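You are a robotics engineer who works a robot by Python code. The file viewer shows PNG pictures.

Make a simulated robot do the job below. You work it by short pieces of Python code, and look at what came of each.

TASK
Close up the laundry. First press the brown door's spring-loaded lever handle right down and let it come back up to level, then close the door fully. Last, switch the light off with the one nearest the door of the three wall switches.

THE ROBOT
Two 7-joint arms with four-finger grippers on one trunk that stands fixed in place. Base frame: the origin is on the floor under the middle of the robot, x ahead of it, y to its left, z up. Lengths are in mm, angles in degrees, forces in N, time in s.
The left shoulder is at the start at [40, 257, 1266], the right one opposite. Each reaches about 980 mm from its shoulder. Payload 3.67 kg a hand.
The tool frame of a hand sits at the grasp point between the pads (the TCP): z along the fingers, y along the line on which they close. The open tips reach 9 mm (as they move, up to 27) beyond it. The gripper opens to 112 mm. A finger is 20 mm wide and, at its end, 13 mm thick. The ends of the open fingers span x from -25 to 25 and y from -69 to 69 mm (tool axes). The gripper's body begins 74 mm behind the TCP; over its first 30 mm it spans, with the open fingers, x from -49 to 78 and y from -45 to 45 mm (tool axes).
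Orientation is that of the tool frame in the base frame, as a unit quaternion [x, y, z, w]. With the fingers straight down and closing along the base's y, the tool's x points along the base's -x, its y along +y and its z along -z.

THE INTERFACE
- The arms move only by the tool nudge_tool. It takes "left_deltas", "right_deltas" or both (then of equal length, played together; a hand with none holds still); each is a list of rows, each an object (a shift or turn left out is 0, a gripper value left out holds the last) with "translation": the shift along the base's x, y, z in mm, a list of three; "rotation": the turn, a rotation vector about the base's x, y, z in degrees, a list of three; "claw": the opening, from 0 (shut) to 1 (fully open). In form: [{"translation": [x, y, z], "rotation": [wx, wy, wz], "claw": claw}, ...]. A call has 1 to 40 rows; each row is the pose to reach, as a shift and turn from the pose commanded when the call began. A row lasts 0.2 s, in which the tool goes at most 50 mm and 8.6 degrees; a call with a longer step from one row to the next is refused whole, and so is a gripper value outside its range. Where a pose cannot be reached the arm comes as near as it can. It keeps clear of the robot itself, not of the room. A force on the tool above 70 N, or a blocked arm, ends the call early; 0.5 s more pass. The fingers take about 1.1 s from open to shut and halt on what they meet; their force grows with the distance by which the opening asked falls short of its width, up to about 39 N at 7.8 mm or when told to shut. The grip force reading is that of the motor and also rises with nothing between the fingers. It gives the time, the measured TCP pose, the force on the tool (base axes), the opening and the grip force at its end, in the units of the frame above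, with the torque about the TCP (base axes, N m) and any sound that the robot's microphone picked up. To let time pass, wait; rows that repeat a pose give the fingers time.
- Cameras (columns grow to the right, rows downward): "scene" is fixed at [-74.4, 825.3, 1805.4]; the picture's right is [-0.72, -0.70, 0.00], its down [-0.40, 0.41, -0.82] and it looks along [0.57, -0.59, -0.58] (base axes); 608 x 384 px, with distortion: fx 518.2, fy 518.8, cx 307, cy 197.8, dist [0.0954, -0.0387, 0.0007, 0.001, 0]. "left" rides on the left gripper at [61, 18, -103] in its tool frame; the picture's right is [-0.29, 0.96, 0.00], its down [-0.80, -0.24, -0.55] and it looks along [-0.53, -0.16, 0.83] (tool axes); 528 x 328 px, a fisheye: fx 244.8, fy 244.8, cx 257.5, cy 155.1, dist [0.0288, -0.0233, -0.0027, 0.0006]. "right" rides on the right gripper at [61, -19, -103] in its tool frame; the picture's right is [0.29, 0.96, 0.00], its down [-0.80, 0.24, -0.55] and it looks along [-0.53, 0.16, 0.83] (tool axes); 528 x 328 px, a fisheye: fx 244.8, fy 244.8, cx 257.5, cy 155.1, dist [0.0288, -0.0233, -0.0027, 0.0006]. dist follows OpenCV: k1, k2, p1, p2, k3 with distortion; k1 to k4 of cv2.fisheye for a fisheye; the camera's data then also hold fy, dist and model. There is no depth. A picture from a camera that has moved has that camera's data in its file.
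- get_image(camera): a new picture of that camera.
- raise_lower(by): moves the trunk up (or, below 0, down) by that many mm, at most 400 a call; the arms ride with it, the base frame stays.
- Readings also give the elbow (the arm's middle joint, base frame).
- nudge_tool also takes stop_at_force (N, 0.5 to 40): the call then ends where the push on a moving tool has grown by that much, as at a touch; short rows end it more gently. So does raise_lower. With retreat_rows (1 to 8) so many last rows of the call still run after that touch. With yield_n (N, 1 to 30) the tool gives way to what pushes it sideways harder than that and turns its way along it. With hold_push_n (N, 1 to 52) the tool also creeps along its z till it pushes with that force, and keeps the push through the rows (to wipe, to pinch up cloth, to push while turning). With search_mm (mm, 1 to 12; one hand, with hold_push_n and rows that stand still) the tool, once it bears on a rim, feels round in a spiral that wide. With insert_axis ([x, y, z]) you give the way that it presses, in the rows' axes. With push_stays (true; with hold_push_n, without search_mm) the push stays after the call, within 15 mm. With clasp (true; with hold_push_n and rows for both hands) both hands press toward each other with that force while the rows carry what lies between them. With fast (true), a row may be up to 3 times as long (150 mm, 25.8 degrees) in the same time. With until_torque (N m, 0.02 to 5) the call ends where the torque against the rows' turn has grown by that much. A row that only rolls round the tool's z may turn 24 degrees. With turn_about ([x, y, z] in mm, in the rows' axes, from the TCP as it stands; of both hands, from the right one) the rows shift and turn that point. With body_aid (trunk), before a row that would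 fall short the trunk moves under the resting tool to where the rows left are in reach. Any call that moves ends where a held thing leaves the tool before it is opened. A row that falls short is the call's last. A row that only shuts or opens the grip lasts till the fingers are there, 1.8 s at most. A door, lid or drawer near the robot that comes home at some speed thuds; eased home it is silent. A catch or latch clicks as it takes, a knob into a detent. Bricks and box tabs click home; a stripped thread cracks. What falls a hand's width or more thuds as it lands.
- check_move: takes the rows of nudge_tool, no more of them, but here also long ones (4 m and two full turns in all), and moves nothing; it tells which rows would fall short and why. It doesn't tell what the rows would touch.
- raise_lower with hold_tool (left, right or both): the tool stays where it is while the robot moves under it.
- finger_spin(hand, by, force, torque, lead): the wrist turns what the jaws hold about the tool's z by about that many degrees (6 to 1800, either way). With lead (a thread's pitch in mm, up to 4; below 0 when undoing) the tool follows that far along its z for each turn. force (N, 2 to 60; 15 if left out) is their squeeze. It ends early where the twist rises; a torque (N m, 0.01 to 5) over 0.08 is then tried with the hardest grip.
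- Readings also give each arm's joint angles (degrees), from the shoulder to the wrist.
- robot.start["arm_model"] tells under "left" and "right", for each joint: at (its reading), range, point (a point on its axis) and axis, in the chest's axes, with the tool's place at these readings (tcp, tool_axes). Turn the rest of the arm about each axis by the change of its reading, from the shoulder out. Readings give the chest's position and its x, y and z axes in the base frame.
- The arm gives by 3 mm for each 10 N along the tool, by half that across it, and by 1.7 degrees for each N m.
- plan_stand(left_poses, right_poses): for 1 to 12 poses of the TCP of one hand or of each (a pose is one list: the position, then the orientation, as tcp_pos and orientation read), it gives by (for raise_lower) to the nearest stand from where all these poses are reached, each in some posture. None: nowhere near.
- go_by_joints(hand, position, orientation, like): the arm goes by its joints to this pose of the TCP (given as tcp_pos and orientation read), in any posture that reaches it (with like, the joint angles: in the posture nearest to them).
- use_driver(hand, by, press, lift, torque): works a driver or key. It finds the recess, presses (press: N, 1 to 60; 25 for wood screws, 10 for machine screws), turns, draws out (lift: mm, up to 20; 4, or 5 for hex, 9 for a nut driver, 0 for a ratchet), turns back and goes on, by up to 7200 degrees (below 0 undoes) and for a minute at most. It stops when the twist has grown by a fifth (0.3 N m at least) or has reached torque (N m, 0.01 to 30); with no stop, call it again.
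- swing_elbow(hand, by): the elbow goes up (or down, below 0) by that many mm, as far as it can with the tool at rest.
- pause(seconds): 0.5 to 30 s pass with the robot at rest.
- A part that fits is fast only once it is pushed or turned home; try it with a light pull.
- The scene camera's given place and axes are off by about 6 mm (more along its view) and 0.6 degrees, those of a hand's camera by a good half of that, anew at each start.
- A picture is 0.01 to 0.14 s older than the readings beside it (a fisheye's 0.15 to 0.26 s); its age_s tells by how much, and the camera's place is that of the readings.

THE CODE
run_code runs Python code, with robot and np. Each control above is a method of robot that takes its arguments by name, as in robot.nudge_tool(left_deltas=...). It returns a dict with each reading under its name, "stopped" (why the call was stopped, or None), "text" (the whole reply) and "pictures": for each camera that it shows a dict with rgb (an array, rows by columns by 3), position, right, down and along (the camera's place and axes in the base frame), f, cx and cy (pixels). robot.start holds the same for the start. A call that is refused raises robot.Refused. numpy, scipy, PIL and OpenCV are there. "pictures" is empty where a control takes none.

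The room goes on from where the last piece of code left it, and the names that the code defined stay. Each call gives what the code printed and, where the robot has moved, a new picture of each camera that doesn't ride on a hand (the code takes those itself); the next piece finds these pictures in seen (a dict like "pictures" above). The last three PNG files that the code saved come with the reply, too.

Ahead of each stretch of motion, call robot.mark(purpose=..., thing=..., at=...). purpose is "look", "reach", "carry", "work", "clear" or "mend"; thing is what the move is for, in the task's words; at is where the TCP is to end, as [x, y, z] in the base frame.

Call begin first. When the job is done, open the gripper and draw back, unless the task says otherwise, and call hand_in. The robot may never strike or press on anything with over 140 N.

Request:
begin()

```text
The code runs in /workdir/runs/start0.
time: 0.0
left_tcp_pos: [462.7, 496.0, 1313.6]
left_orientation: [0.0, 1.0, 0.0, 0.0]
left_contact_force: [0.0, -0.1, 0.0]
left_moment: [0.02, 0.04, 0.0]
left_opening: 111.9
left_grip_force: 0.0
left_joint angles: [-3.2, 115.9, 22.1, 96.0, 118.4, -103.7, 15.3]
left_elbow: [77.6, 569.9, 1429.8]
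right_tcp_pos: [429.0, 47.8, 1388.0]
right_orientation: [0.0, 1.0, 0.0, 0.0]
right_contact_force: [0.2, -0.9, 0.4]
right_moment: [0.02, 0.0, -0.03]
right_opening: 112.1
right_grip_force: 0.0
right_joint angles: [116.0, 12.8, -70.3, 85.3, -64.3, 115.2, -97.1]
right_elbow: [346.7, -304.5, 1430.2]
trunk travel left (down, up): [-387.0, 127.0]
chest position: [5.6, 2.6, 1265.4]
chest axes: [[1.0, 0.0004, -0.0039], [-0.0004, 1.0, -0.0021], [0.0039, 0.0021, 1.0]]
at 0 s; pictures: scene
```

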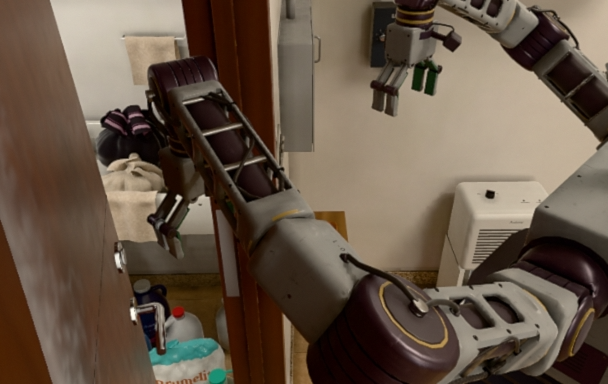

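```python
from PIL import Image
import cv2, json
print({k:v for k,v in robot.start.items() if k not in('pictures','text')})
def save(p,name,s=2):
    im=Image.fromarray(p['rgb']); im=im.resize((im.width*s,im.height*s),Image.LANCZOS); im.save(name)
P0={}
for c in ['scene','left','right']:
    r=robot.get_image(camera=c); p=r['pictures'][c]; P0[c]=p
    print(c,{k:v for k,v in p.items() if k!='rgb'})
    save(p,c+'0.png',3 if c!='scene' else 3)
```

```text
{'stopped': None, 'time': 0.0, 'left_tcp_pos': [462.7, 496.0, 1313.6], 'left_orientation': [0.0, 1.0, 0.0, 0.0], 'left_contact_force': [0.0, -0.1, 0.0], 'left_moment': [0.02, 0.04, 0.0], 'left_opening': 111.9, 'left_grip_force': 0.0, 'left_joint angles': [-3.2, 115.9, 22.1, 96.0, 118.4, -103.7, 15.3], 'left_elbow': [77.6, 569.9, 1429.8], 'right_tcp_pos': [429.0, 47.8, 1388.0], 'right_orientation': [0.0, 1.0, 0.0, 0.0], 'right_contact_force': [0.2, -0.9, 0.4], 'right_moment': [0.02, 0.0, -0.03], 'right_opening': 112.1, 'right_grip_force': 0.0, 'right_joint angles': [116.0, 12.8, -70.3, 85.3, -64.3, 115.2, -97.1], 'right_elbow': [346.7, -304.5, 1430.2], 'trunk travel left (down, up)': [-387.0, 127.0], 'chest position': [5.6, 2.6, 1265.4], 'chest axes': [[1.0, 0.0004, -0.0039], [-0.0004, 1.0, -0.0021], [0.0039, 0.0021, 1.0]], 'arm_model': {'left': {'at': [-3.2, 115.87, 22.08, 95.95, 118.36, -103.69, 15.31], 'range': [[-66.0, 170.0], [-23.0, 147.0], [-147.0, 147.0], [2.0, 144.0], [-164.0, 164.0], [-115.0, 115.0], [-172.0, 172.0]], 'point': [[35.1, 178.4, 1.4], [35.1, 253.8, 1.6], [37.5, 348.6, 47.7], [73.5, 564.5, 164.8], [197.0, 560.0, 210.8], [451.2, 490.1, 276.6], [451.6, 490.3, 221.6]], 'axis': [[0.0, -1.0, -0.0021], [0.9987, 0.0001, -0.0519], [-0.0226, -0.8989, -0.4376], [0.3321, 0.4061, -0.8513], [-0.9355, 0.257, -0.2423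], [-0.2636, -0.9646, -0.0051], [-0.007, -0.0033, 1.0]], 'slides': [False, False, False, False, False, False, False], 'tcp': [452.7, 490.9, 55.1], 'tool_axes': [[-1.0, -0.0004, -0.007], [-0.0005, 1.0, 0.0033], [0.007, 0.0033, -1.0]]}, 'right': {'at': [116.02, 12.76, -70.31, 85.33, -64.35, 115.15, -97.12], 'range': [[-66.0, 170.0], [-23.0, 147.0], [-147.0, 147.0], [2.0, 144.0], [-164.0, 164.0], [-115.0, 115.0], [-172.0, 172.0]], 'point': [[35.1, -183.8, 0.7], [35.1, -259.2, 0.5], [127.3, -282.6, 45.9], [343.8, -307.5, 164.7], [385.7, -202.5, 232.5], [415.3, 41.0, 349.3], [415.7, 41.3, 294.3]], 'axis': [[0.0, -1.0, -0.0021], [0.4421, 0.0019, -0.8969], [0.8748, -0.2218, 0.4307], [-0.483, -0.3303, 0.8109], [0.1086, 0.8963, 0.4299], [-0.9923, 0.1236, -0.0069], [0.0075, 0.0045, -1.0]], 'slides': [False, False, False, False, False, False, False], 'tcp': [416.9, 42.0, 127.8], 'tool_axes': [[-1.0, -0.0004, -0.0075], [-0.0004, 1.0, 0.0045], [0.0075, 0.0045, -1.0]]}}}
scene {'position': array([ -74.4,  825.3, 1805.4]), 'right': array([-0.7171, -0.697 ,  0.    ]), 'down': array([-0.4028,  0.4145, -0.8161]), 'along': array([ 0.5688, -0.5852, -0.578 ]), 'f': 518.2, 'cx': 307.0, 'cy': 197.8, 'fy': 518.8, 'dist': array([ 0.0954, -0.0387,  0.0007,  0.001 ,  0.    ]), 'model': 'radial', 'age_s': 0.022}
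left {'position': array([ 401.8,  516.2, 1417.1]), 'right': array([ 0.287 ,  0.9579, -0.0024]), 'down': array([ 0.7977, -0.2376,  0.5543]), 'along': array([ 0.5304, -0.161 , -0.8324]), 'f': 244.8, 'cx': 257.5, 'cy': 155.1, 'fy': 244.8, 'dist': array([ 0.0288, -0.0233, -0.0027,  0.0006]), 'model': 'fisheye', 'age_s': 0.188}
right {'position': array([ 365.6,   28.3, 1491.3]), 'right': array([-2.893e-01,  9.572e-01, -3.000e-04]), 'down': array([0.7972, 0.2412, 0.5534]), 'along': array([ 0.5297,  0.1599, -0.8329]), 'f': 244.8, 'cx': 257.5, 'cy': 155.1, 'fy': 244.8, 'dist': array([ 0.0288, -0.0233, -0.0027,  0.0006]), 'model': 'fisheye', 'age_s': 0.214}
at 0 s; pictures: scene0.png, left0.png, right0.png
```

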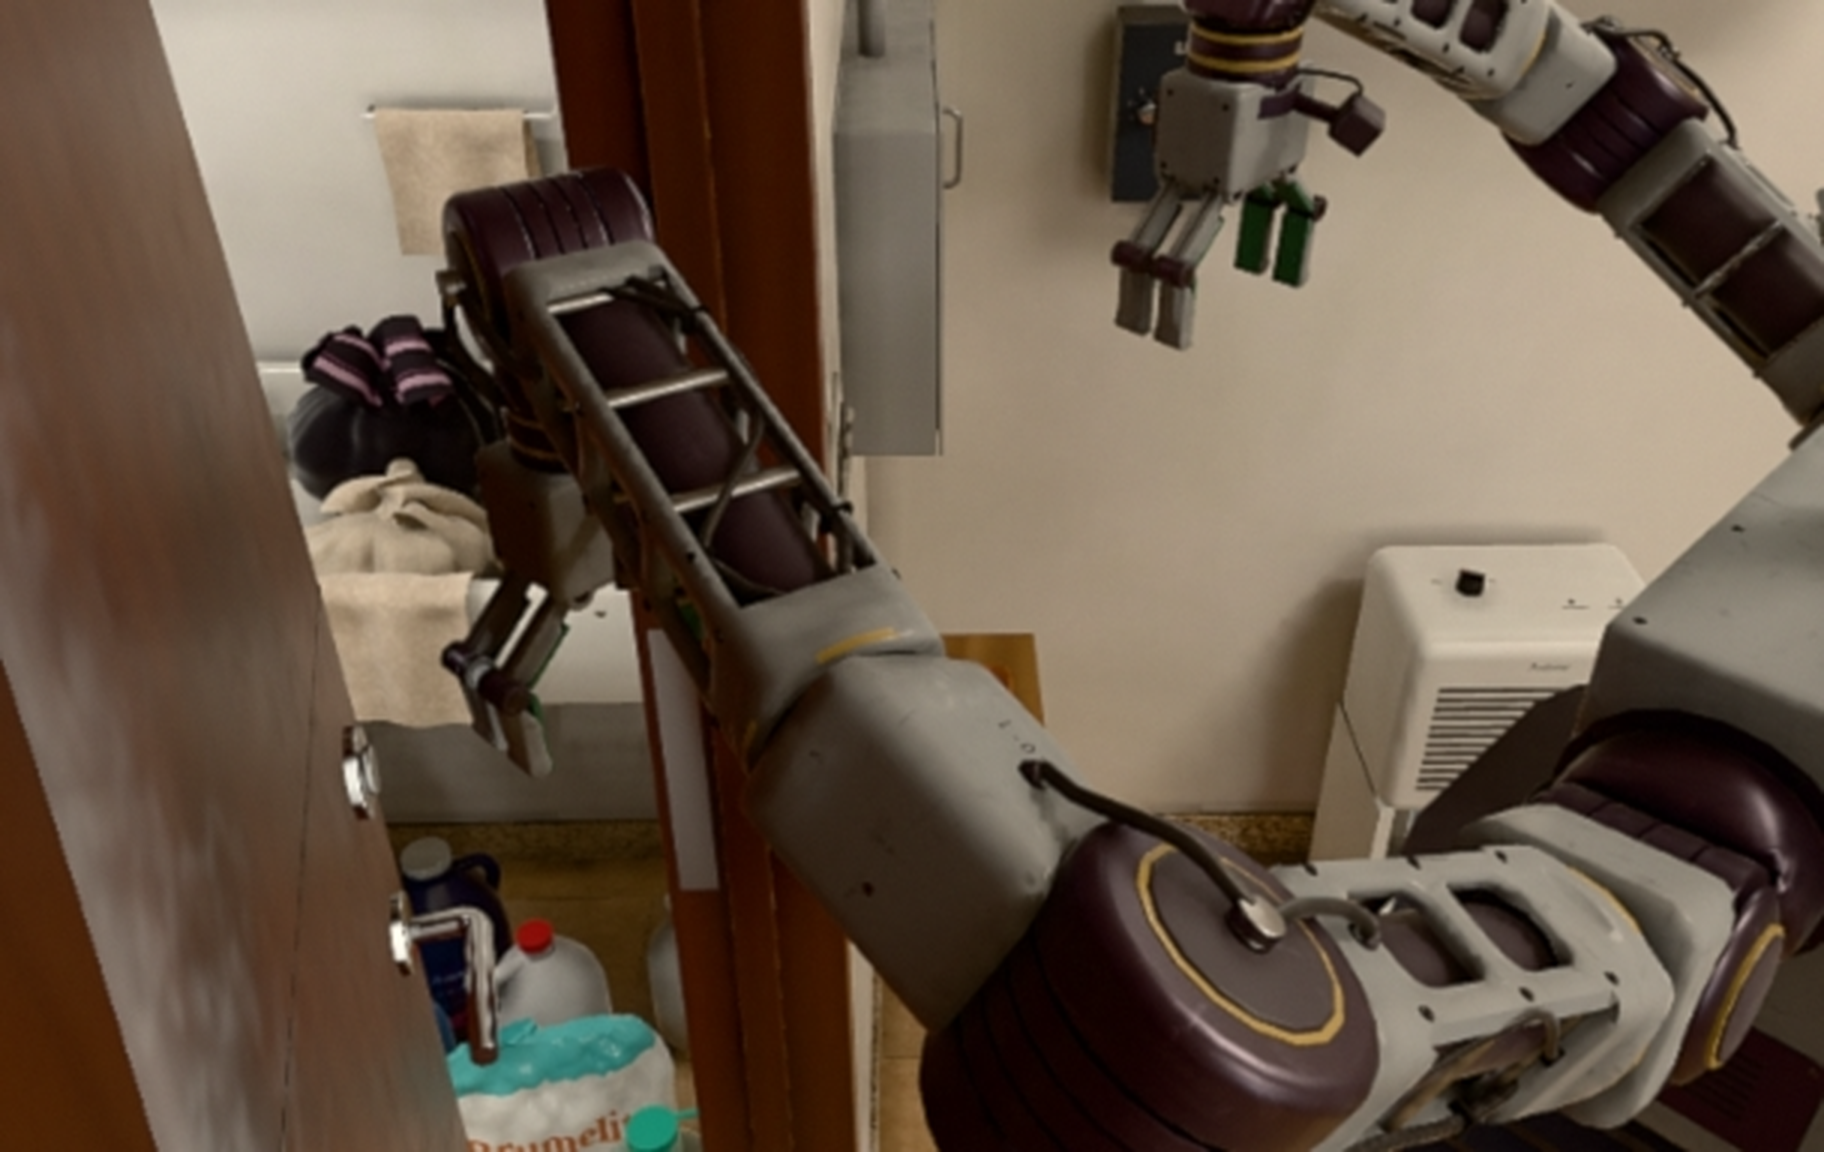

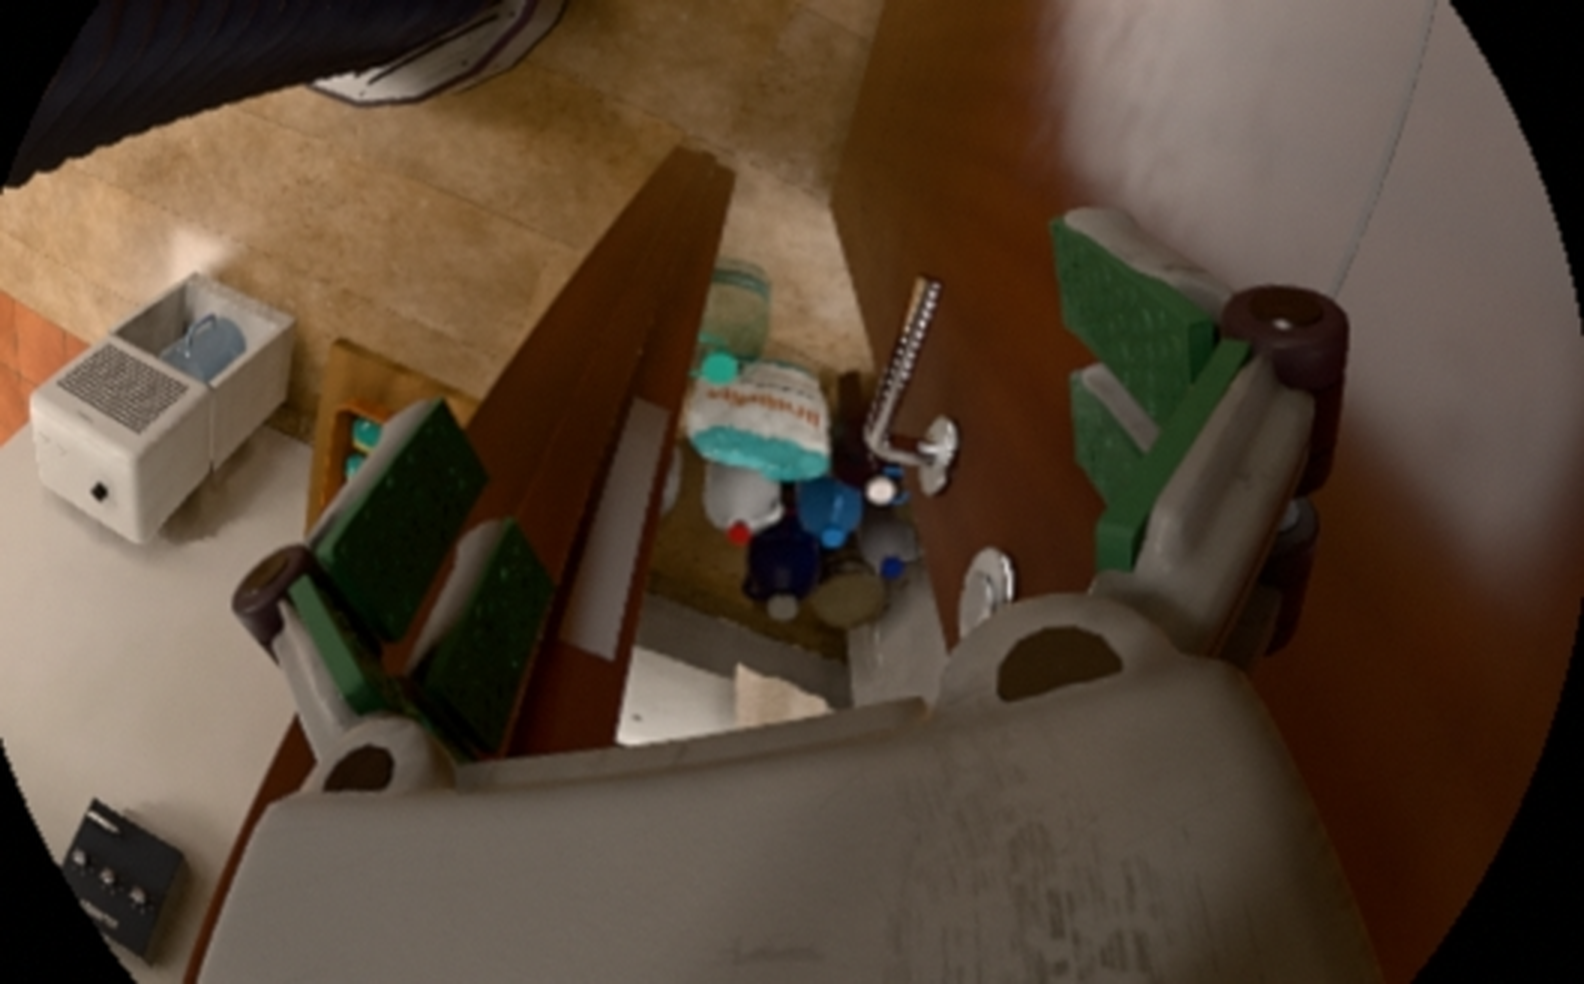

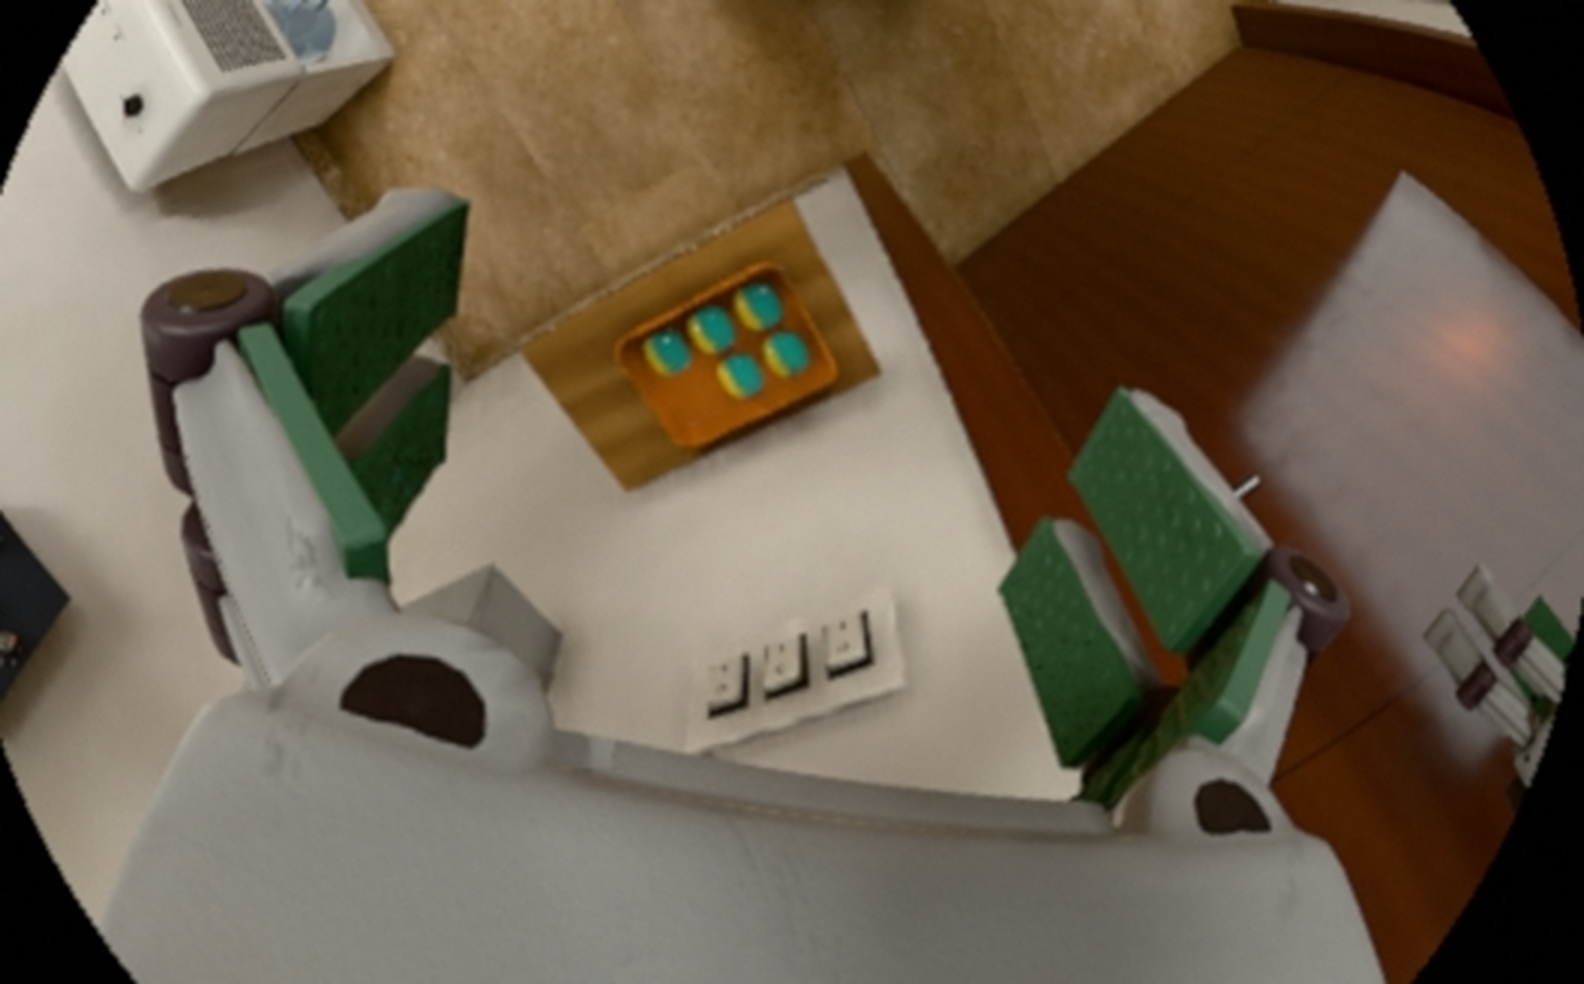

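```python
np.set_printoptions(precision=1,suppress=True)
def ray(p,u,v,s=1):
    if s!=1: u=(u+.5)/s-.5; v=(v+.5)/s-.5
    K=np.array([[p['f'],0,p['cx']],[0,p['fy'],p['cy']],[0,0,1.]])
    pt=np.array([[[u,v]]],float)
    if p['model']=='fisheye':
        x=(u-p['cx'])/p['f']; y=(v-p['cy'])/p['fy']; td=np.hypot(x,y); t=td;k=p['dist']
        for i in range(30): t=td/(1+k[0]*t**2+k[1]*t**4+k[2]*t**6+k[3]*t**8)
        c=np.array([np.sin(t)*x/td,np.sin(t)*y/td,np.cos(t)])
    else:
        x,y=cv2.undistortPoints(pt,K,p['dist'])[0,0]; c=np.array([x,y,1])
    d=c[0]*p['right']+c[1]*p['down']+c[2]*p['along']
    return np.array(p['position'],float),d/np.linalg.norm(d)
def proj(p,X,s=1):
    d=np.array(X,float)-p['position']; c=np.array([d@p['right'],d@p['down'],d@p['along']]);k=p['dist']
    if p['model']=='fisheye':
        r=np.hypot(c[0],c[1]); t=np.arctan2(r,c[2]); td=t*(1+k[0]*t**2+k[1]*t**4+k[2]*t**6+k[3]*t**8)
        x,y=c[0]/r*td,c[1]/r*td
    else:
        x,y=c[:2]/c[2]; r2=x*x+y*y; f=1+k[0]*r2+k[1]*r2**2+k[4]*r2**3
        x,y=x*f+2*k[2]*x*y+k[3]*(r2+2*x*x), y*f+k[2]*(r2+2*y*y)+2*k[3]*x*y
    return (np.array([p['f']*x+p['cx'],p['fy']*y+p['cy']])+.5)*s-.5
def tri(*rs):
    A=np.zeros((3,3));b=np.zeros(3)
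    for o,d in rs:
        M=np.eye(3)-np.outer(d,d);A+=M;b+=M@o
    X=np.linalg.solve(A,b)
    return X,[round(float(np.linalg.norm(np.cross(X-o,d))),1) for o,d in rs]
def onz(r,z): o,d=r; return o+d*(z-o[2])/d[2]
S,L,R=P0['scene'],P0['left'],P0['right']
print('lever tip',tri(ray(S,485,1058,3),ray(L,930,280,3),ray(R,1257,482,3)))
print('lever tip',tri(ray(S,485,1058,3),ray(L,930,280,3)))
print('lever elbow',tri(ray(S,477,920,3),ray(L,877,445,3)))
print('rose',tri(ray(S,402,933,3),ray(L,938,455,3)))
print('lock',tri(ray(S,358,772,3),ray(L,988,595,3)))
for n,(u,v) in dict(frame1=(680,147),frame2=(715,153),frame3=(735,175),doorcorner=(832,203),doorbottom=(885,0)).items(): print('L',n,onz(ray(L,u,v,3),0))
for n,(u,v) in dict(frame=(866,152),frame0=(845,163),wall=(530,335),corner=(467,380),doorbot=(958,265),hinge=(1240,47),fr=(1233,7)).items(): print('R',n,onz(ray(R,u,v,3),0))
def crop(p,box,name,s=6):
    im=Image.fromarray(p['rgb']).crop(box); im.resize((im.width*s,im.height*s),Image.BICUBIC).save(name)
crop(R,(210,180,330,265),'a.png',10)
crop(L,(260,70,360,220),'b.png',8)
crop(S,(100,230,200,384),'c.png',8)
```

```text
lever tip (array([ 561.4,  562. , 1005.6]), [1.3, 2.3, 1.4])
lever tip (array([ 561.4,  562.3, 1007.1]), [1.7, 1.7])
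lever elbow (array([ 659.3,  506. , 1013.4]), [3.0, 3.0])
rose (array([ 681.8,  545.4, 1013.4]), [0.2, 0.2])
lock (array([ 674.7,  547.2, 1158.8]), [2.8, 2.8])
L frame1 [558.9 280.9   0. ]
L frame2 [590.9 340.4   0. ]
L frame3 [643.7 363.4   0. ]
L doorcorner [750.3 526.5   0. ]
L doorbottom [394.7 724.6   0. ]
R frame [540.2 273.4   0. ]
R frame0 [575.1 240.7   0. ]
R wall [1131.6 -317.6    0. ]
R corner [1289.  -458.8    0. ]
R doorbot [704.7 542.8   0. ]
R hinge [-12.6 961.5   0. ]
R fr [-87.3 908.8   0. ]
at 0 s; pictures: a.png, b.png, c.png
```

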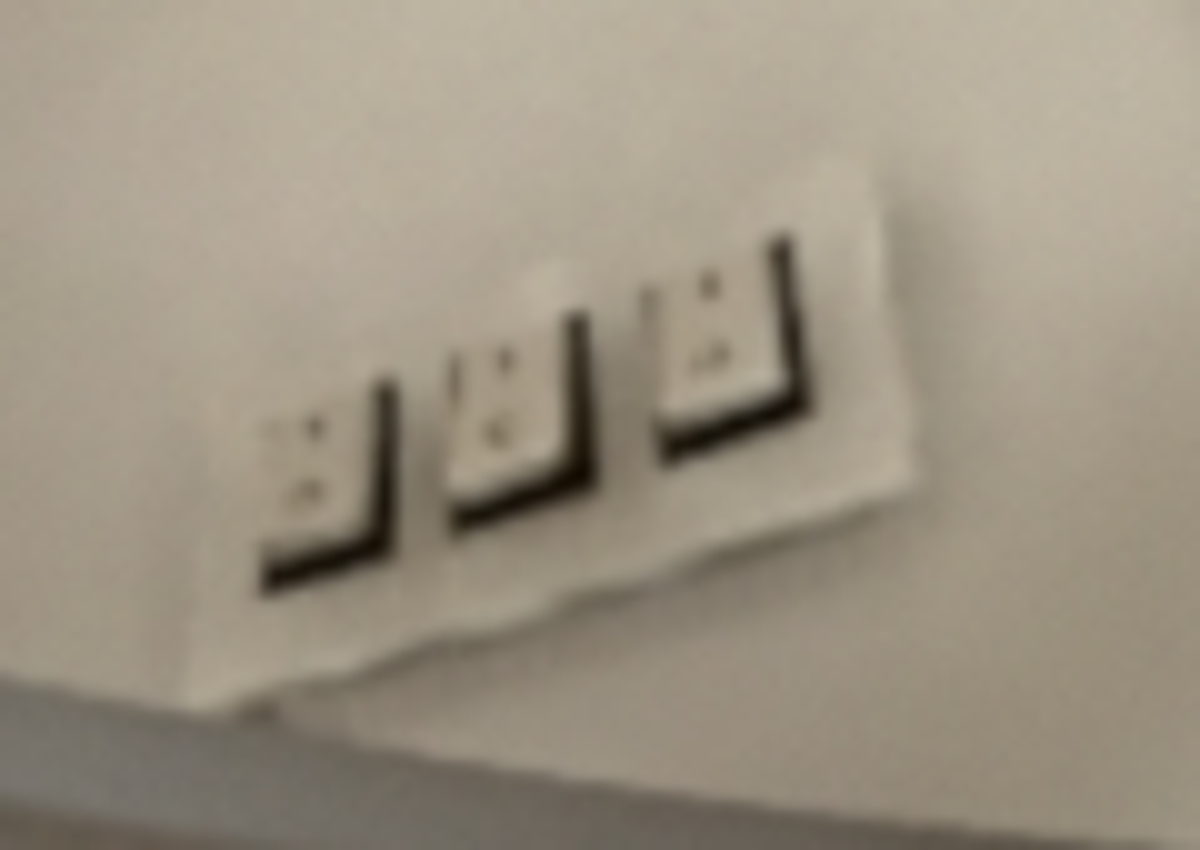

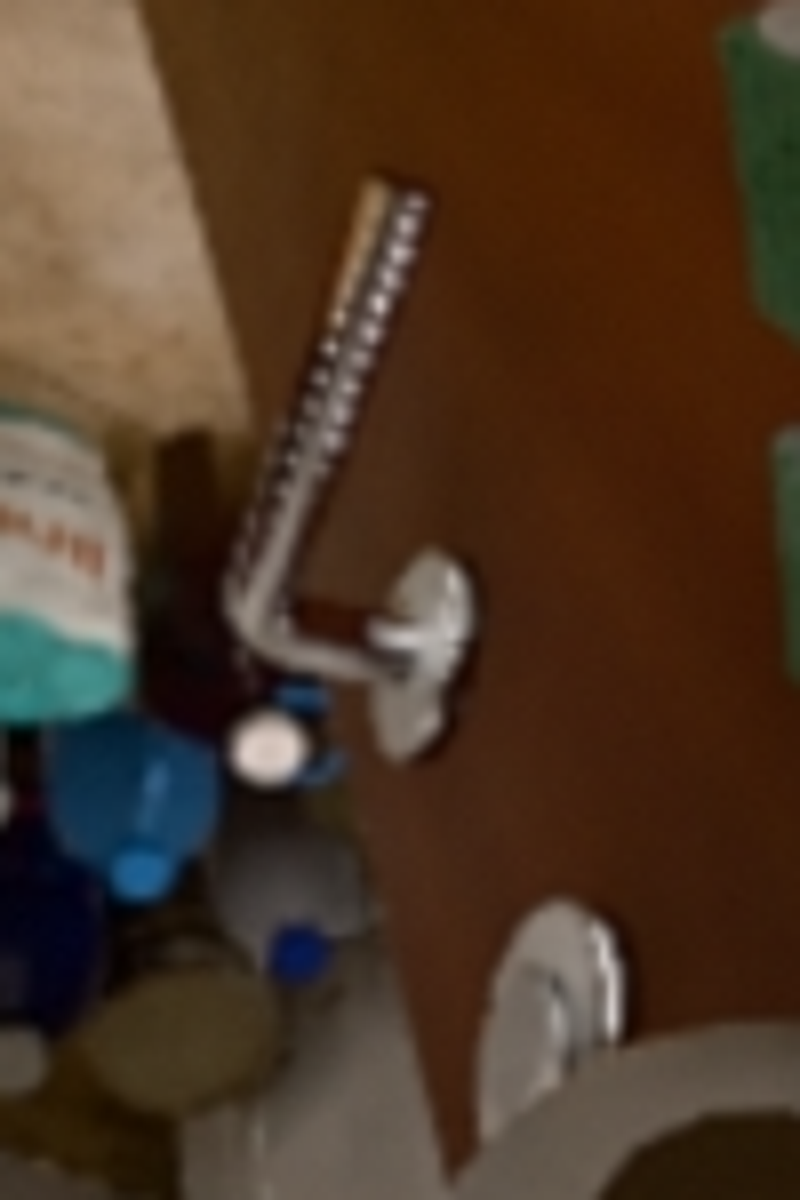

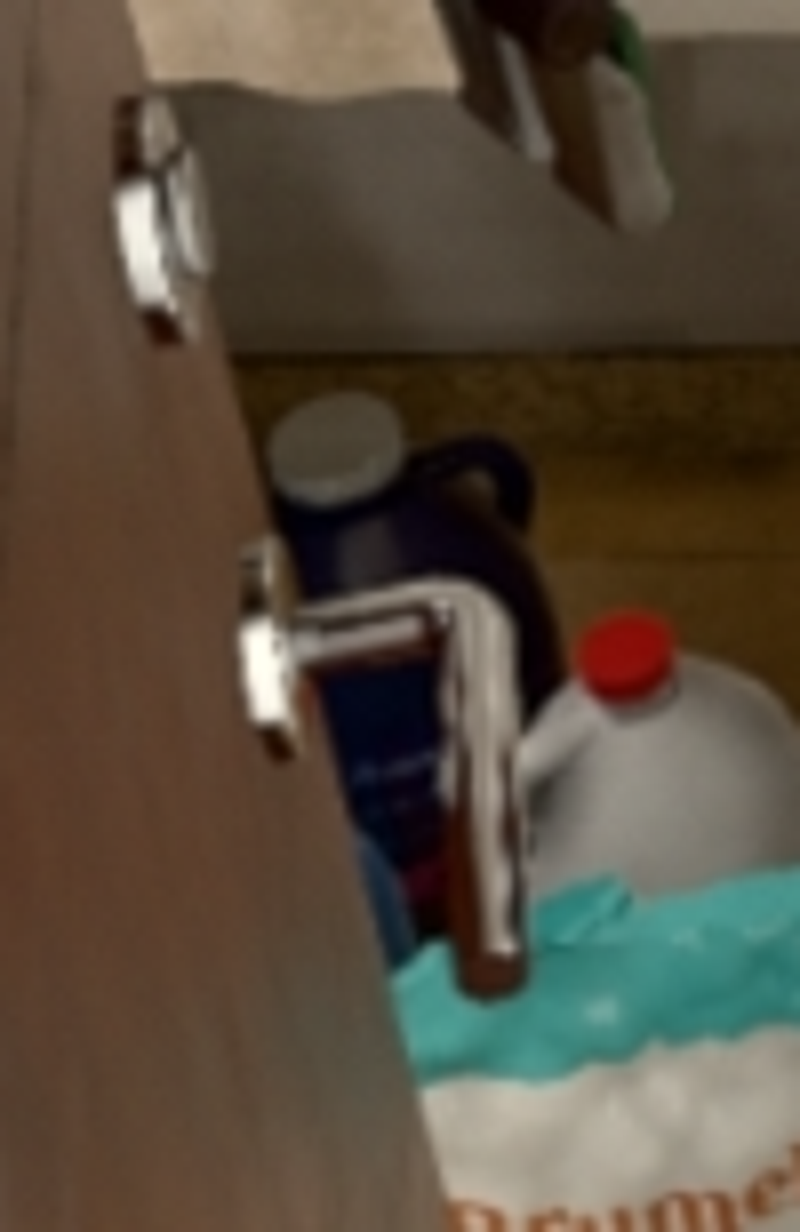

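```python
from scipy.spatial.transform import Rotation as Rot, Slerp
def onplane(r,n,c): o,d=r; n=np.array(n,float); return o+d*(c-n@o)/(n@d)
for c in (815,830,845):
    print(c,[onplane(ray(R,u,v,3),[1,1,0],c) for u,v in [(843,642),(781,665),(723,686),(905,687),(890,588),(688,750)]])
UP=np.array([0,0,1.])
def frame(z,x):
    z=np.array(z,float);z/=np.linalg.norm(z);x=np.array(x,float);x-=z*(x@z);x/=np.linalg.norm(x)
    return Rot.from_matrix(np.c_[x,np.cross(z,x),z])
def az(a): return np.array([np.cos(np.radians(a)),np.sin(np.radians(a)),0])
cmd={'left':[np.array(robot.start['left_tcp_pos']),Rot.from_quat(robot.start['left_orientation'])],'right':[np.array(robot.start['right_tcp_pos']),Rot.from_quat(robot.start['right_orientation'])]}
def rows(h,poses,base=None):
    p0,r0=base or cmd[h]; out=[]
    for q in poses:
        d={'translation':[float(v) for v in q[0]-p0],'rotation':[float(v) for v in (q[1]*r0.inv()).as_rotvec(degrees=True)]}
        if len(q)>2 and q[2] is not None: d['claw']=float(q[2])
        out.append(d)
    return out
def bez(pts,t):
    pts=[np.array(p,float) for p in pts]
    while len(pts)>1: pts=[a*(1-t)+b*t for a,b in zip(pts[:-1],pts[1:])]
    return pts[0]
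def ease(t): return 0.5*t+0.5*(3*t*t-2*t**3)
def path(pts,r0,r1,n,c0=None,c1=None):
    sl=Slerp([0,1],Rot.concatenate([r0,r1])); out=[]
    for i in range(1,n+1):
        t=ease(i/n); out.append((bez(pts,t),sl(min(t,1)),None if c1 is None else c0+(c1-c0)*t))
    return out
elb=np.array([659.3,506,1011]); nin=az(60.2); lev=az(150.2)
G=elb+lev*75
RG=frame(az(48),az(138))
pre=G-az(48)*75
ps=path([cmd['left'][0],[470,440,1120],pre],cmd['left'][1],RG,18,1,0.5)
r=robot.check_move(left_deltas=rows('left',ps+[(G,RG)])); print(r['text'])
def about(p,r,c,ax,deg):
    q=Rot.from_rotvec(np.array(ax)*np.radians(deg)); return (c+q.apply(p-c),q*r)
print(about(G,RG,elb,-nin,45)[0])
H=np.array([-3,1010,0.])
allp=ps+[(G,RG)]+[about(G,RG,elb,-nin,a) for a in (15,30,50,25,0)]+[about(G,RG,H,UP,-a) for a in (4,8,12,16)]
pe,re=allp[-1]; allp.append((pe-re.apply([0,0,80]),re))
r=robot.check_move(left_deltas=rows('left',allp)); print(r)
```

```text
815 [array([ 656.6,  158.4, 1199.7]), array([ 685.4,  129.6, 1200.4]), array([ 713.9,  101.1, 1201.4]), array([ 633.8,  181.2, 1247.1]), array([ 633. ,  182. , 1170.9]), array([ 729.2,   85.8, 1242.9])]
830 [array([ 667. ,  163. , 1189.3]), array([ 696.8,  133.2, 1190.1]), array([ 726.3,  103.7, 1191.1]), array([ 643.3,  186.7, 1238.4]), array([ 642.5,  187.5, 1159.5]), array([ 742.2,   87.8, 1234.1])]
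845 [array([ 677.4,  167.6, 1178.9]), array([ 708.2,  136.8, 1179.7]), array([ 738.7,  106.3, 1180.8]), array([ 652.9,  192.1, 1229.7]), array([ 652. ,  193. , 1148.1]), array([ 755.1,   89.9, 1225.2])]
every row is in reach
[613.3 532.4 958. ]
{'stopped': None, 'text': 'left hand would fall short: row 21, 22, 23, 24, 29 (row 21: joint 1, 2 at its end (1 is at the shoulder); short by 19.0 mm and 14.0 degrees; the last pose is in reach with the trunk moved by 50.0 mm; with body_aid the robot looks for a place from which the rows are in reach)', 'left hand would fall short': 'row 21, 22, 23, 24, 29 (row 21: joint 1, 2 at its end (1 is at the shoulder); short by 19.0 mm and 14.0 degrees; the last pose is in reach with the trunk moved by 50.0 mm; with body_aid the robot looks for a place from which the rows are in reach)', 'pictures': {}}
at 0 s; pictures: scene
```

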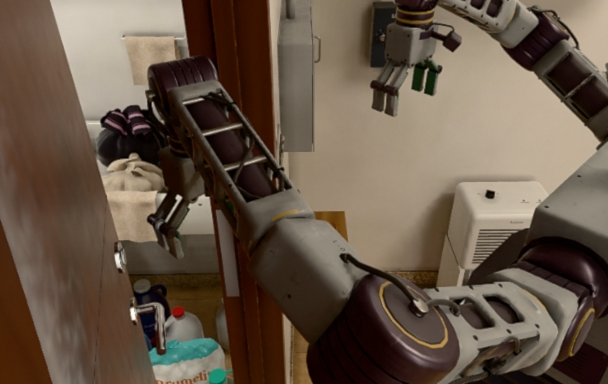

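```python
from scipy.optimize import least_squares
AM=robot.start['arm_model']; CH=[np.array(robot.start['chest position']),np.array(robot.start['chest axes']).T]
def fk(h,q,dz=0):
    m=AM[h]; Rm=np.eye(3); t=np.zeros(3); pts=[]
    for i in range(7):
        p=np.array(m['point'][i]); a=np.array(m['axis'][i]); a=a/np.linalg.norm(a)
        pts.append(Rm@p+t)
        Q=Rot.from_rotvec(a*np.radians(q[i]-m['at'][i])).as_matrix()
        t=Rm@(p-Q@p)+t; Rm=Rm@Q
    tcp=Rm@np.array(m['tcp'])+t; A=Rm@np.array(m['tool_axes']).T
    W=lambda v: CH[1]@v+CH[0]+[0,0,dz]
    return W(tcp),Rot.from_matrix(CH[1]@A),np.array([W(p) for p in pts])
qL0=np.array(AM['left']['at']); qR0=np.array(AM['right']['at'])
print(fk('left',qL0)[0],fk('left',qL0)[2])
def ik(h,p,r,q0,dz=0,w=0.02):
    rg=np.array(AM[h]['range'])
    def f(q):
        a,b,_=fk(h,q,dz); a=a+b.apply([0,0,6]); return np.r_[a-p,(b*r.inv()).as_rotvec(degrees=True)*4,w*(q-q0)]
    s=least_squares(f,np.clip(q0,rg[:,0]+1,rg[:,1]-1),bounds=(rg[:,0],rg[:,1]))
    return s.x,np.linalg.norm(s.fun[:6])
q=qL0.copy()
for i,pp in enumerate(allp):
    q,e=ik('left',pp[0],pp[1],q); 
    if i%3==0 or i>17: print(i+1,q,round(e,1),fk('left',q)[2][3])
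rng=np.random.default_rng(0); sols=[]
rg=np.array(AM['left']['range'])
for i in range(60):
    q,e=ik('left',pre,RG,rng.uniform(rg[:,0],rg[:,1]),w=0.005)
    if e<1: sols.append(q)
for q in sorted(sols,key=lambda q:(q[5]>0,q[1])): print(q,fk('left',q)[2][3])
```

```text
[ 458.3  493.8 1317.7] [[  40.6  181.  1266.3]
 [  40.6  256.4 1266.3]
 [  43.1  351.3 1312.2]
 [  79.5  567.5 1428.7]
 [ 203.2  563.1 1474.3]
 [ 457.7  493.5 1539.2]
 [ 457.9  493.5 1484.2]]
1 [  -3.4  116.    21.6   98.   115.8 -101.9   15.2] 0.0 [  80.3  567.3 1428.9]
4 [ -1.1 114.   17.3 111.3 102.1 -95.6  19.2] 0.0 [  74.3  573.8 1417.2]
7 [ -4.1 115.6  11.9 124.8  82.4 -87.8  27.4] 0.0 [  83.4  570.6 1421.5]
10 [-18.3 122.9   9.9 132.5  57.6 -83.7  42.3] 0.0 [ 132.   548.6 1442.2]
13 [-38.3 132.8  10.1 131.2  35.2 -89.1  57.6] 0.0 [ 216.1  510.8 1437.1]
16 [-54.4 140.9   9.2 123.9  22.3 -97.5  66. ] 0.0 [ 283.6  474.3 1400.9]
19 [-60.9 142.9   5.9 109.1  15.8 -90.9  66.9] 0.0 [ 302.9  466.  1375.5]
20 [-66.  147.    5.5 105.5  17.7 -93.3  85.9] 2.3 [ 324.5  445.4 1357.6]
21 [-66.  147.    5.6 105.4  17.8 -92.4 100.4] 25.0 [ 324.6  445.4 1357.6]
22 [-66.  147.    7.  104.6  19.2 -91.  118.6] 53.8 [ 324.9  444.7 1357.8]
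23 [-66.  147.    5.5 105.5  17.7 -92.7  95.7] 17.5 [ 324.5  445.4 1357.6]
24 [-60.5 147.    3.2 109.1  18.9 -89.8  70.4] 0.0 [ 313.9  446.5 1383.9]
25 [-59.4 147.    3.2 117.5  15.4 -95.8  71.9] 0.0 [ 311.6  446.5 1389.2]
26 [ -59.4  147.     3.4  125.2   11.9 -102.2   73. ] 0.0 [ 311.7  446.4 1389. ]
27 [ -60.9  147.     3.8  132.2    8.1 -109.1   73.7] 0.0 [ 314.9  446.2 1382.1]
28 [ -62.7  147.     3.7  138.8    3.7 -115.    73.7] 4.7 [ 318.4  446.2 1373.3]
29 [ -64.2  147.     5.8  144.     5.1 -115.    73.6] 52.8 [ 321.5  445.3 1366.7]
[ -4.3 -23.   21.6 119.  -71.3 -23.1 -41.3] [ 45.9 130.  936.7]
[ -4.3 -23.   21.6 119.  -71.3 -23.1 -41.3] [ 45.9 130.  936.7]
[ -9.5  -6.4  12.1 119.  -69.1 -37.7 -31. ] [ 14.1 223.7 915.8]
[-11.7   8.    5.3 119.  -64.9 -49.8 -23.6] [  1.7 308.2 919.3]
[-11.9  27.3  -3.8 119.  -57.7 -64.9 -13.8] [  7.3 415.7 953. ]
[-11.2  33.9  -7.3 119.  -54.8 -69.8 -10.2] [ 14.8 448.9 971.5]
[ -6.2  50.1 -18.4 119.  -46.4 -81.3  -0.5] [  45.6  519.5 1030.9]
[ 104.1   61.9 -147.   119.    -5.8 -104.    43.2] [ 222.9  558.2 1284.2]
[ 104.1   61.9 -147.   119.    -5.8 -104.    43.2] [ 222.9  558.2 1284.2]
[ 104.1   61.9 -147.   119.    -5.8 -104.    43.2] [ 222.9  558.2 1284.2]
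[  8.1  64.5 -38.3 119.  -36.5 -91.   10.4] [  89.4  565.2 1102.3]
[  77.5   71.4 -115.8  119.   -17.6 -101.4   30.6] [ 174.   580.3 1222.2]
[ 32.7  71.7 -66.6 119.  -28.5 -96.6  19.1] [ 126.2  580.9 1156.6]
[ 34.7  72.  -68.9 119.  -28.  -96.8  19.7] [ 128.4  581.4 1159.9]
[ 35.4  72.  -69.6 119.  -27.8 -96.9  19.8] [ 129.2  581.5 1161. ]
[  71.2   72.2 -108.8  119.   -19.4 -100.8   28.8] [ 166.5  581.8 1212.4]
[ 50.   73.  -85.6 119.  -24.4 -98.7  23.5] [ 144.4  583.2 1182.3]
[ -66.   129.5   18.8  119.     5.3 -104.    54.9] [ 264.7  521.  1332.7]
[ -66.   129.5   18.8  119.     5.3 -104.    54.9] [ 264.8  521.  1332.7]
[ -4.3 -23.   21.6 119.  108.6  23.1 138.7] [ 45.9 130.  936.7]
[ -4.3 -23.   21.6 119.  108.6  23.1 138.7] [ 45.9 130.  936.7]
[ -4.3 -23.   21.6 119.  108.6  23.1 138.7] [ 45.9 130.  936.7]
[-10.6  -0.2   9.  119.  112.6  43.  152.3] [  7.  260.5 914.9]
[-11.7   7.9   5.3 119.  115.1  49.7 156.4] [  1.8 307.8 919.2]
[-10.5  37.8  -9.5 119.  127.1  72.7 172. ] [ 20.8 467.7 984.2]
[-10.5  37.8  -9.5 119.  127.1  72.7 172. ] [ 20.8 467.7 984.2]
[  18.7   68.8  -50.8  119.   147.6   94.  -165.2] [ 108.1  575.1 1130.3]
[ -61.5  142.3    9.5  119.  -163.5  101.8 -113.2] [ 303.3  467.1 1372.5]
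at 0 s; pictures: none, as the robot has not moved
```

```python
def hand_pts(p,r,h='left'):
    loc=[[x,y,12] for x in(-25,25) for y in(-69,69)]+[[x,y,-35] for x in(-28,28) for y in(-80,80)]+[[x,y,z] for x in(-49,78) for y in(-45,45) for z in(-74,-130)]
    return p+r.apply(np.array(loc,float))
def clear_pt(P):
    dd=823-(P[:,:2]@nin[:2])
    t=(P[:,0]-P[:,1])/2**.5; s=(P[:,0]+P[:,1])/2**.5
    dj=np.hypot(np.maximum(177-t,0),np.maximum(572-s,0))
    return dd,dj
def clear(q,h='left'):
    p,r,J=fk(h,q); a,b=clear_pt(hand_pts(p,r))
    seg=np.array([J[3]*(1-t)+J[5]*t for t in np.linspace(0,1,8)]+[J[5]*(1-t)+p*t for t in (.25,.5)])
    c,d=clear_pt(seg)
    return np.array([a.min(),b.min(),c.min()-55,d.min()-55])
for seed in ([-11.9,27.3,-3.8,119,-57.7,-64.9,-13.8],[-10,40,-10,119,-52,-74,-7],[-6.2,50.1,-18.4,119,-46.4,-81.3,-0.5]):
    q1,e=ik('left',pre,RG,np.array(seed)); print('goal',q1,e)
    for t in np.linspace(0,1,9):
        q=qL0*(1-t)+q1*t; p,r,J=fk('left',q); print(round(t,2),p,J[5],J[3],clear(q))
    q=q1
    for pp in allp[18:]:
        q,e=ik('left',pp[0],pp[1],q); print('   ',q,round(e,1),fk('left',q)[2][3],clear(q))
```

```text
goal [-11.9  27.3  -3.8 119.  -57.7 -64.9 -13.8] 8.356432586739473e-06
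0.0 [ 458.3  493.8 1317.7] [ 457.7  493.5 1539.2] [  79.5  567.5 1428.7] [ 83.5 125.7 112.  147.2]
0.12 [ 483.1  569.9 1234.8] [ 464.5  532.3 1452.2] [  78.4  593.7 1363.6] [ 13.1 160.2  54.3 169.9]
0.25 [ 500.7  625.2 1156.4] [ 465.6  550.4 1361.9] [  74.4  606.7 1294.8] [-40.3 182.6  17.8 182. ]
0.38 [ 514.5  656.2 1087.8] [ 461.2  548.  1273.6] [  67.5  606.  1224.9] [-70.1 189.5   3.1 183.4]
0.5 [ 526.6  661.7 1033.4] [ 452.1  526.6 1192.3] [  58.1  591.6 1156.8] [-73.9 184.3   9.2 174.7]
0.62 [537.1 642.8 996.8] [ 439.3  489.  1122.6] [  46.6  564.1 1093.2] [-52.5 168.2  34.3 157.1]
0.75 [544.5 603.  980.4] [ 424.2  438.8 1067.8] [  33.8  524.5 1036.6] [-11.  143.3  75.3 132.3]
0.88 [546.2 547.5 985.5] [ 407.9  380.3 1030.2] [ 20.4 474.3 989.3] [ 46.4 112.9 128.3 103.2]
1.0 [ 540.   483.1 1011. ] [ 391.8  318.4 1010.9] [  7.3 415.7 953. ] [118.4  81.  188.7  73.8]
    [ -4.5  30.   -1.3 109.  -52.7 -59.4 -13.2] 0.0 [ 48.6 431.7 960. ] [ 45.1  84.9 115.4  74. ]
    [ -4.5  26.6  -1.5 105.  -61.5 -56.3   6.8] 0.0 [ 48.  413.3 950.1] [ 45.1  71.9 115.4  70. ]
    [ -2.8  24.   -2.7  99.9 -70.  -55.8  27.4] 0.0 [ 56.8 398.  943.3] [ 45.1  56.  115.4  58.1]
    [  1.4  21.3  -5.5  91.9 -78.9 -58.3  53.7] 0.0 [ 80.9 381.  938.5] [ 45.1  32.3 115.4  31.6]
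    [ -3.4  28.   -4.6 101.7 -65.3 -58.3  21.9] 0.0 [ 54.5 419.4 953.5] [ 45.1  61.5 115.4  62.9]
    [ -4.1  36.5  -5.4 109.  -49.9 -63.9  -9.1] 0.0 [ 52.3 462.9 980.2] [ 45.1  84.9 115.4  74. ]
    [-11.6  37.1  -5.4 117.5 -51.2 -64.6  -8.6] 0.0 [ 15.5 466.  983.3] [ 95.6  88.8 165.4  83.4]
    [-19.3  37.8  -5.5 125.2 -53.7 -64.9  -7.3] 0.0 [-21.6 469.6 991.8] [145.3  93.6 214.2  90.6]
    [-27.6  38.8  -5.9 132.2 -57.4 -64.9  -5.1] 0.0 [ -58.8  474.  1006.7] [194.1 103.1 261.4 106.9]
    [-36.5  40.1  -6.6 138.3 -62.8 -64.7  -1.7] 0.0 [ -95.2  480.  1029.2] [241.7 119.  306.8 139.3]
    [-45.7  38.6 -13.4 144.  -76.1 -69.9   1.8] 3.3 [-137.3  469.9 1048.6] [311.3 146.6 377.  198. ]
goal [-10.1  39.6 -10.6 119.  -52.  -74.   -7. ] 7.073115883746659e-05
0.0 [ 458.3  493.8 1317.7] [ 457.7  493.5 1539.2] [  79.5  567.5 1428.7] [ 83.5 125.7 112.  147.2]
0.12 [ 477.4  570.  1238. ] [ 465.9  528.1 1455.3] [  78.8  591.  1372.3] [ 16.3 162.8  57.2 166. ]
0.25 [ 489.7  626.7 1163.8] [ 468.3  544.2 1368.3] [  75.9  604.6 1312.8] [-35.7 183.3  21.9 175.6]
0.38 [ 500.   660.3 1099. ] [ 465.2  541.7 1282.8] [  71.   607.9 1251.9] [-66.1 192.    6.6 176.1]
0.5 [ 510.9  668.9 1046.6] [ 457.   521.7 1203.1] [  64.1  600.7 1191.6] [-72.3 188.8  10.9 167.8]
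0.62 [ 523.1  652.4 1009.6] [ 444.6  486.3 1133.3] [  55.6  583.2 1133.5] [-54.1 174.   33.5 151.5]
0.75 [534.5 612.7 990.2] [ 428.8  438.1 1076.5] [  45.7  556.  1079.6] [-12.4 149.   72.7 128.6]
0.88 [541.5 554.1 990.5] [ 410.9  380.9 1035.2] [  34.9  519.9 1031.4] [ 44.3 116.8 125.7 101.2]
1.0 [ 540.   483.1 1011. ] [ 391.8  318.4 1010.9] [ 23.8 475.9 990.3] [118.4  81.  188.7  73.8]
    [ -3.3  41.3  -8.8 109.1 -47.5 -67.1  -6. ] 0.0 [ 56.9 484.6 997.4] [ 45.1  84.9 115.4  74. ]
    [ -3.4  37.3  -9.1 105.  -55.8 -64.5  12.5] 0.0 [ 55.8 465.4 982.2] [ 45.1  71.9 115.4  70. ]
    [ -1.6  33.5 -10.3  99.9 -63.7 -63.6  31.2] 0.0 [ 64.  445.7 969.2] [ 45.1  56.  115.4  58.1]
    [  2.8  28.9 -12.7  91.9 -72.3 -65.   55.6] 0.0 [ 87.1 419.9 956.9] [ 45.1  32.3 115.4  31.6]
    [ -1.8  37.1 -11.8 101.7 -59.7 -65.5  26.2] 0.0 [ 63.1 463.1 981. ] [ 45.1  61.5 115.4  62.9]
    [ -2.1  45.8 -12.4 109.  -45.2 -70.1  -2.9] 0.0 [  62.7  503.8 1015.4] [ 45.1  84.9 115.4  74. ]
    [ -9.4  47.5 -12.  117.5 -46.7 -71.7  -1.9] 0.0 [  32.1  511.1 1022. ] [ 95.6  88.8 165.4  83.4]
    [-16.9  49.3 -11.7 125.2 -49.3 -73.   -0.4] 0.0 [   2.5  518.5 1032.9] [145.3  93.6 214.2  90.6]
    [-24.8  51.2 -11.7 132.2 -53.1 -74.2   1.8] 0.0 [ -25.4  526.4 1048.7] [194.1 103.1 261.4 106.9]
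    [-33.3  53.6 -12.2 138.3 -58.3 -75.4   4.7] 0.0 [ -50.6  535.3 1070. ] [241.7 119.  306.8 139.3]
    [-40.3  51.5 -19.4 144.  -70.8 -81.6   5.4] 3.3 [ -83.1  525.  1073.4] [311.3 146.6 353.8 198. ]
goal [ -6.2  50.1 -18.4 119.  -46.4 -81.3  -0.5] 7.375197231008051e-06
0.0 [ 458.3  493.8 1317.7] [ 457.7  493.5 1539.2] [  79.5  567.5 1428.7] [ 83.5 125.7 112.  147.2]
0.12 [ 472.1  570.2 1241.3] [ 466.5  525.1 1458.1] [  78.5  588.6 1379.8] [ 19.  164.2  59.5 163.5]
0.25 [ 479.7  628.2 1171.2] [ 469.7  539.9 1374.1] [  76.4  602.2 1328.1] [-31.6 185.1  25.3 171.6]
0.38 [ 486.7  664.  1110.3] [ 467.6  537.4 1291.1] [  73.3  607.8 1275.1] [-62.2 195.6   9.6 171.4]
0.5 [ 496.6  675.2 1060.4] [ 460.4  518.5 1212.7] [  69.2  605.5 1221.8] [-70.3 194.1  12.3 163.1]
0.62 [ 510.1  660.7 1023.6] [ 448.6  484.5 1142.8] [  64.2  595.1 1169.6] [-54.9 180.   32.9 147.4]
0.75 [ 525.   621.4 1001.7] [ 432.8  437.7 1084.3] [  58.5  577.  1119.6] [-15.5 154.5  70.5 125.5]
0.88 [536.8 560.2 996.9] [ 413.6  381.2 1039.8] [  52.2  551.6 1073. ] [ 42.9 120.2 123.3  99.4]
1.0 [ 540.   483.1 1011. ] [ 391.8  318.4 1010.9] [  45.6  519.5 1030.9] [118.4  81.  188.7  73.8]
    [ -0.2  50.8 -16.9 109.1 -42.4 -73.2   0.6] 0.0 [  70.6  522.8 1036.5] [ 45.1  84.9 115.4  74. ]
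    [ -0.5  46.4 -17.1 105.  -50.4 -71.1  17.9] 0.0 [  69.1  504.3 1016.6] [ 45.1  71.9 115.4  70. ]
    [  1.   41.7 -18.1  99.9 -58.  -70.2  35.2] 0.0 [ 75.9 482.9 997.8] [ 45.1  56.  115.4  58.1]
    [  5.1  35.6 -20.   91.9 -66.4 -70.8  58. ] 0.0 [ 96.8 452.2 977.9] [ 45.1  32.3 115.4  31.6]
    [  1.1  45.  -19.5 101.7 -54.4 -71.7  30.4] 0.0 [  76.   497.2 1010.6] [ 45.1  61.5 115.4  62.9]
    [  1.5  53.9 -20.2 109.1 -40.6 -75.2   2.9] 0.0 [  76.5  533.9 1051. ] [ 45.1  84.9 115.4  74. ]
    [ -5.1  56.7 -20.  117.5 -42.  -77.7   4.4] 0.0 [  52.6  544.1 1062.1] [ 95.6  88.8 165.4  83.4]
    [-11.8  59.7 -20.1 125.2 -44.5 -80.1   6.4] 0.0 [  31.8  554.2 1076.9] [145.3  93.6 214.2  90.6]
    [-18.6  62.9 -20.7 132.2 -48.  -82.6   8.9] 0.0 [  14.8  564.2 1095.4] [194.1 103.1 261.4 106.9]
    [-25.3  66.5 -22.3 138.3 -52.8 -85.4  11.7] 0.0 [   2.8  573.9 1116.6] [241.7 119.  268.6 139.3]
    [-30.4  63.2 -29.9 144.  -65.2 -92.3   9.7] 3.3 [ -22.7  563.  1103.2] [311.3 146.6 290.7 198. ]
at 0 s; pictures: none, as the robot has not moved
```

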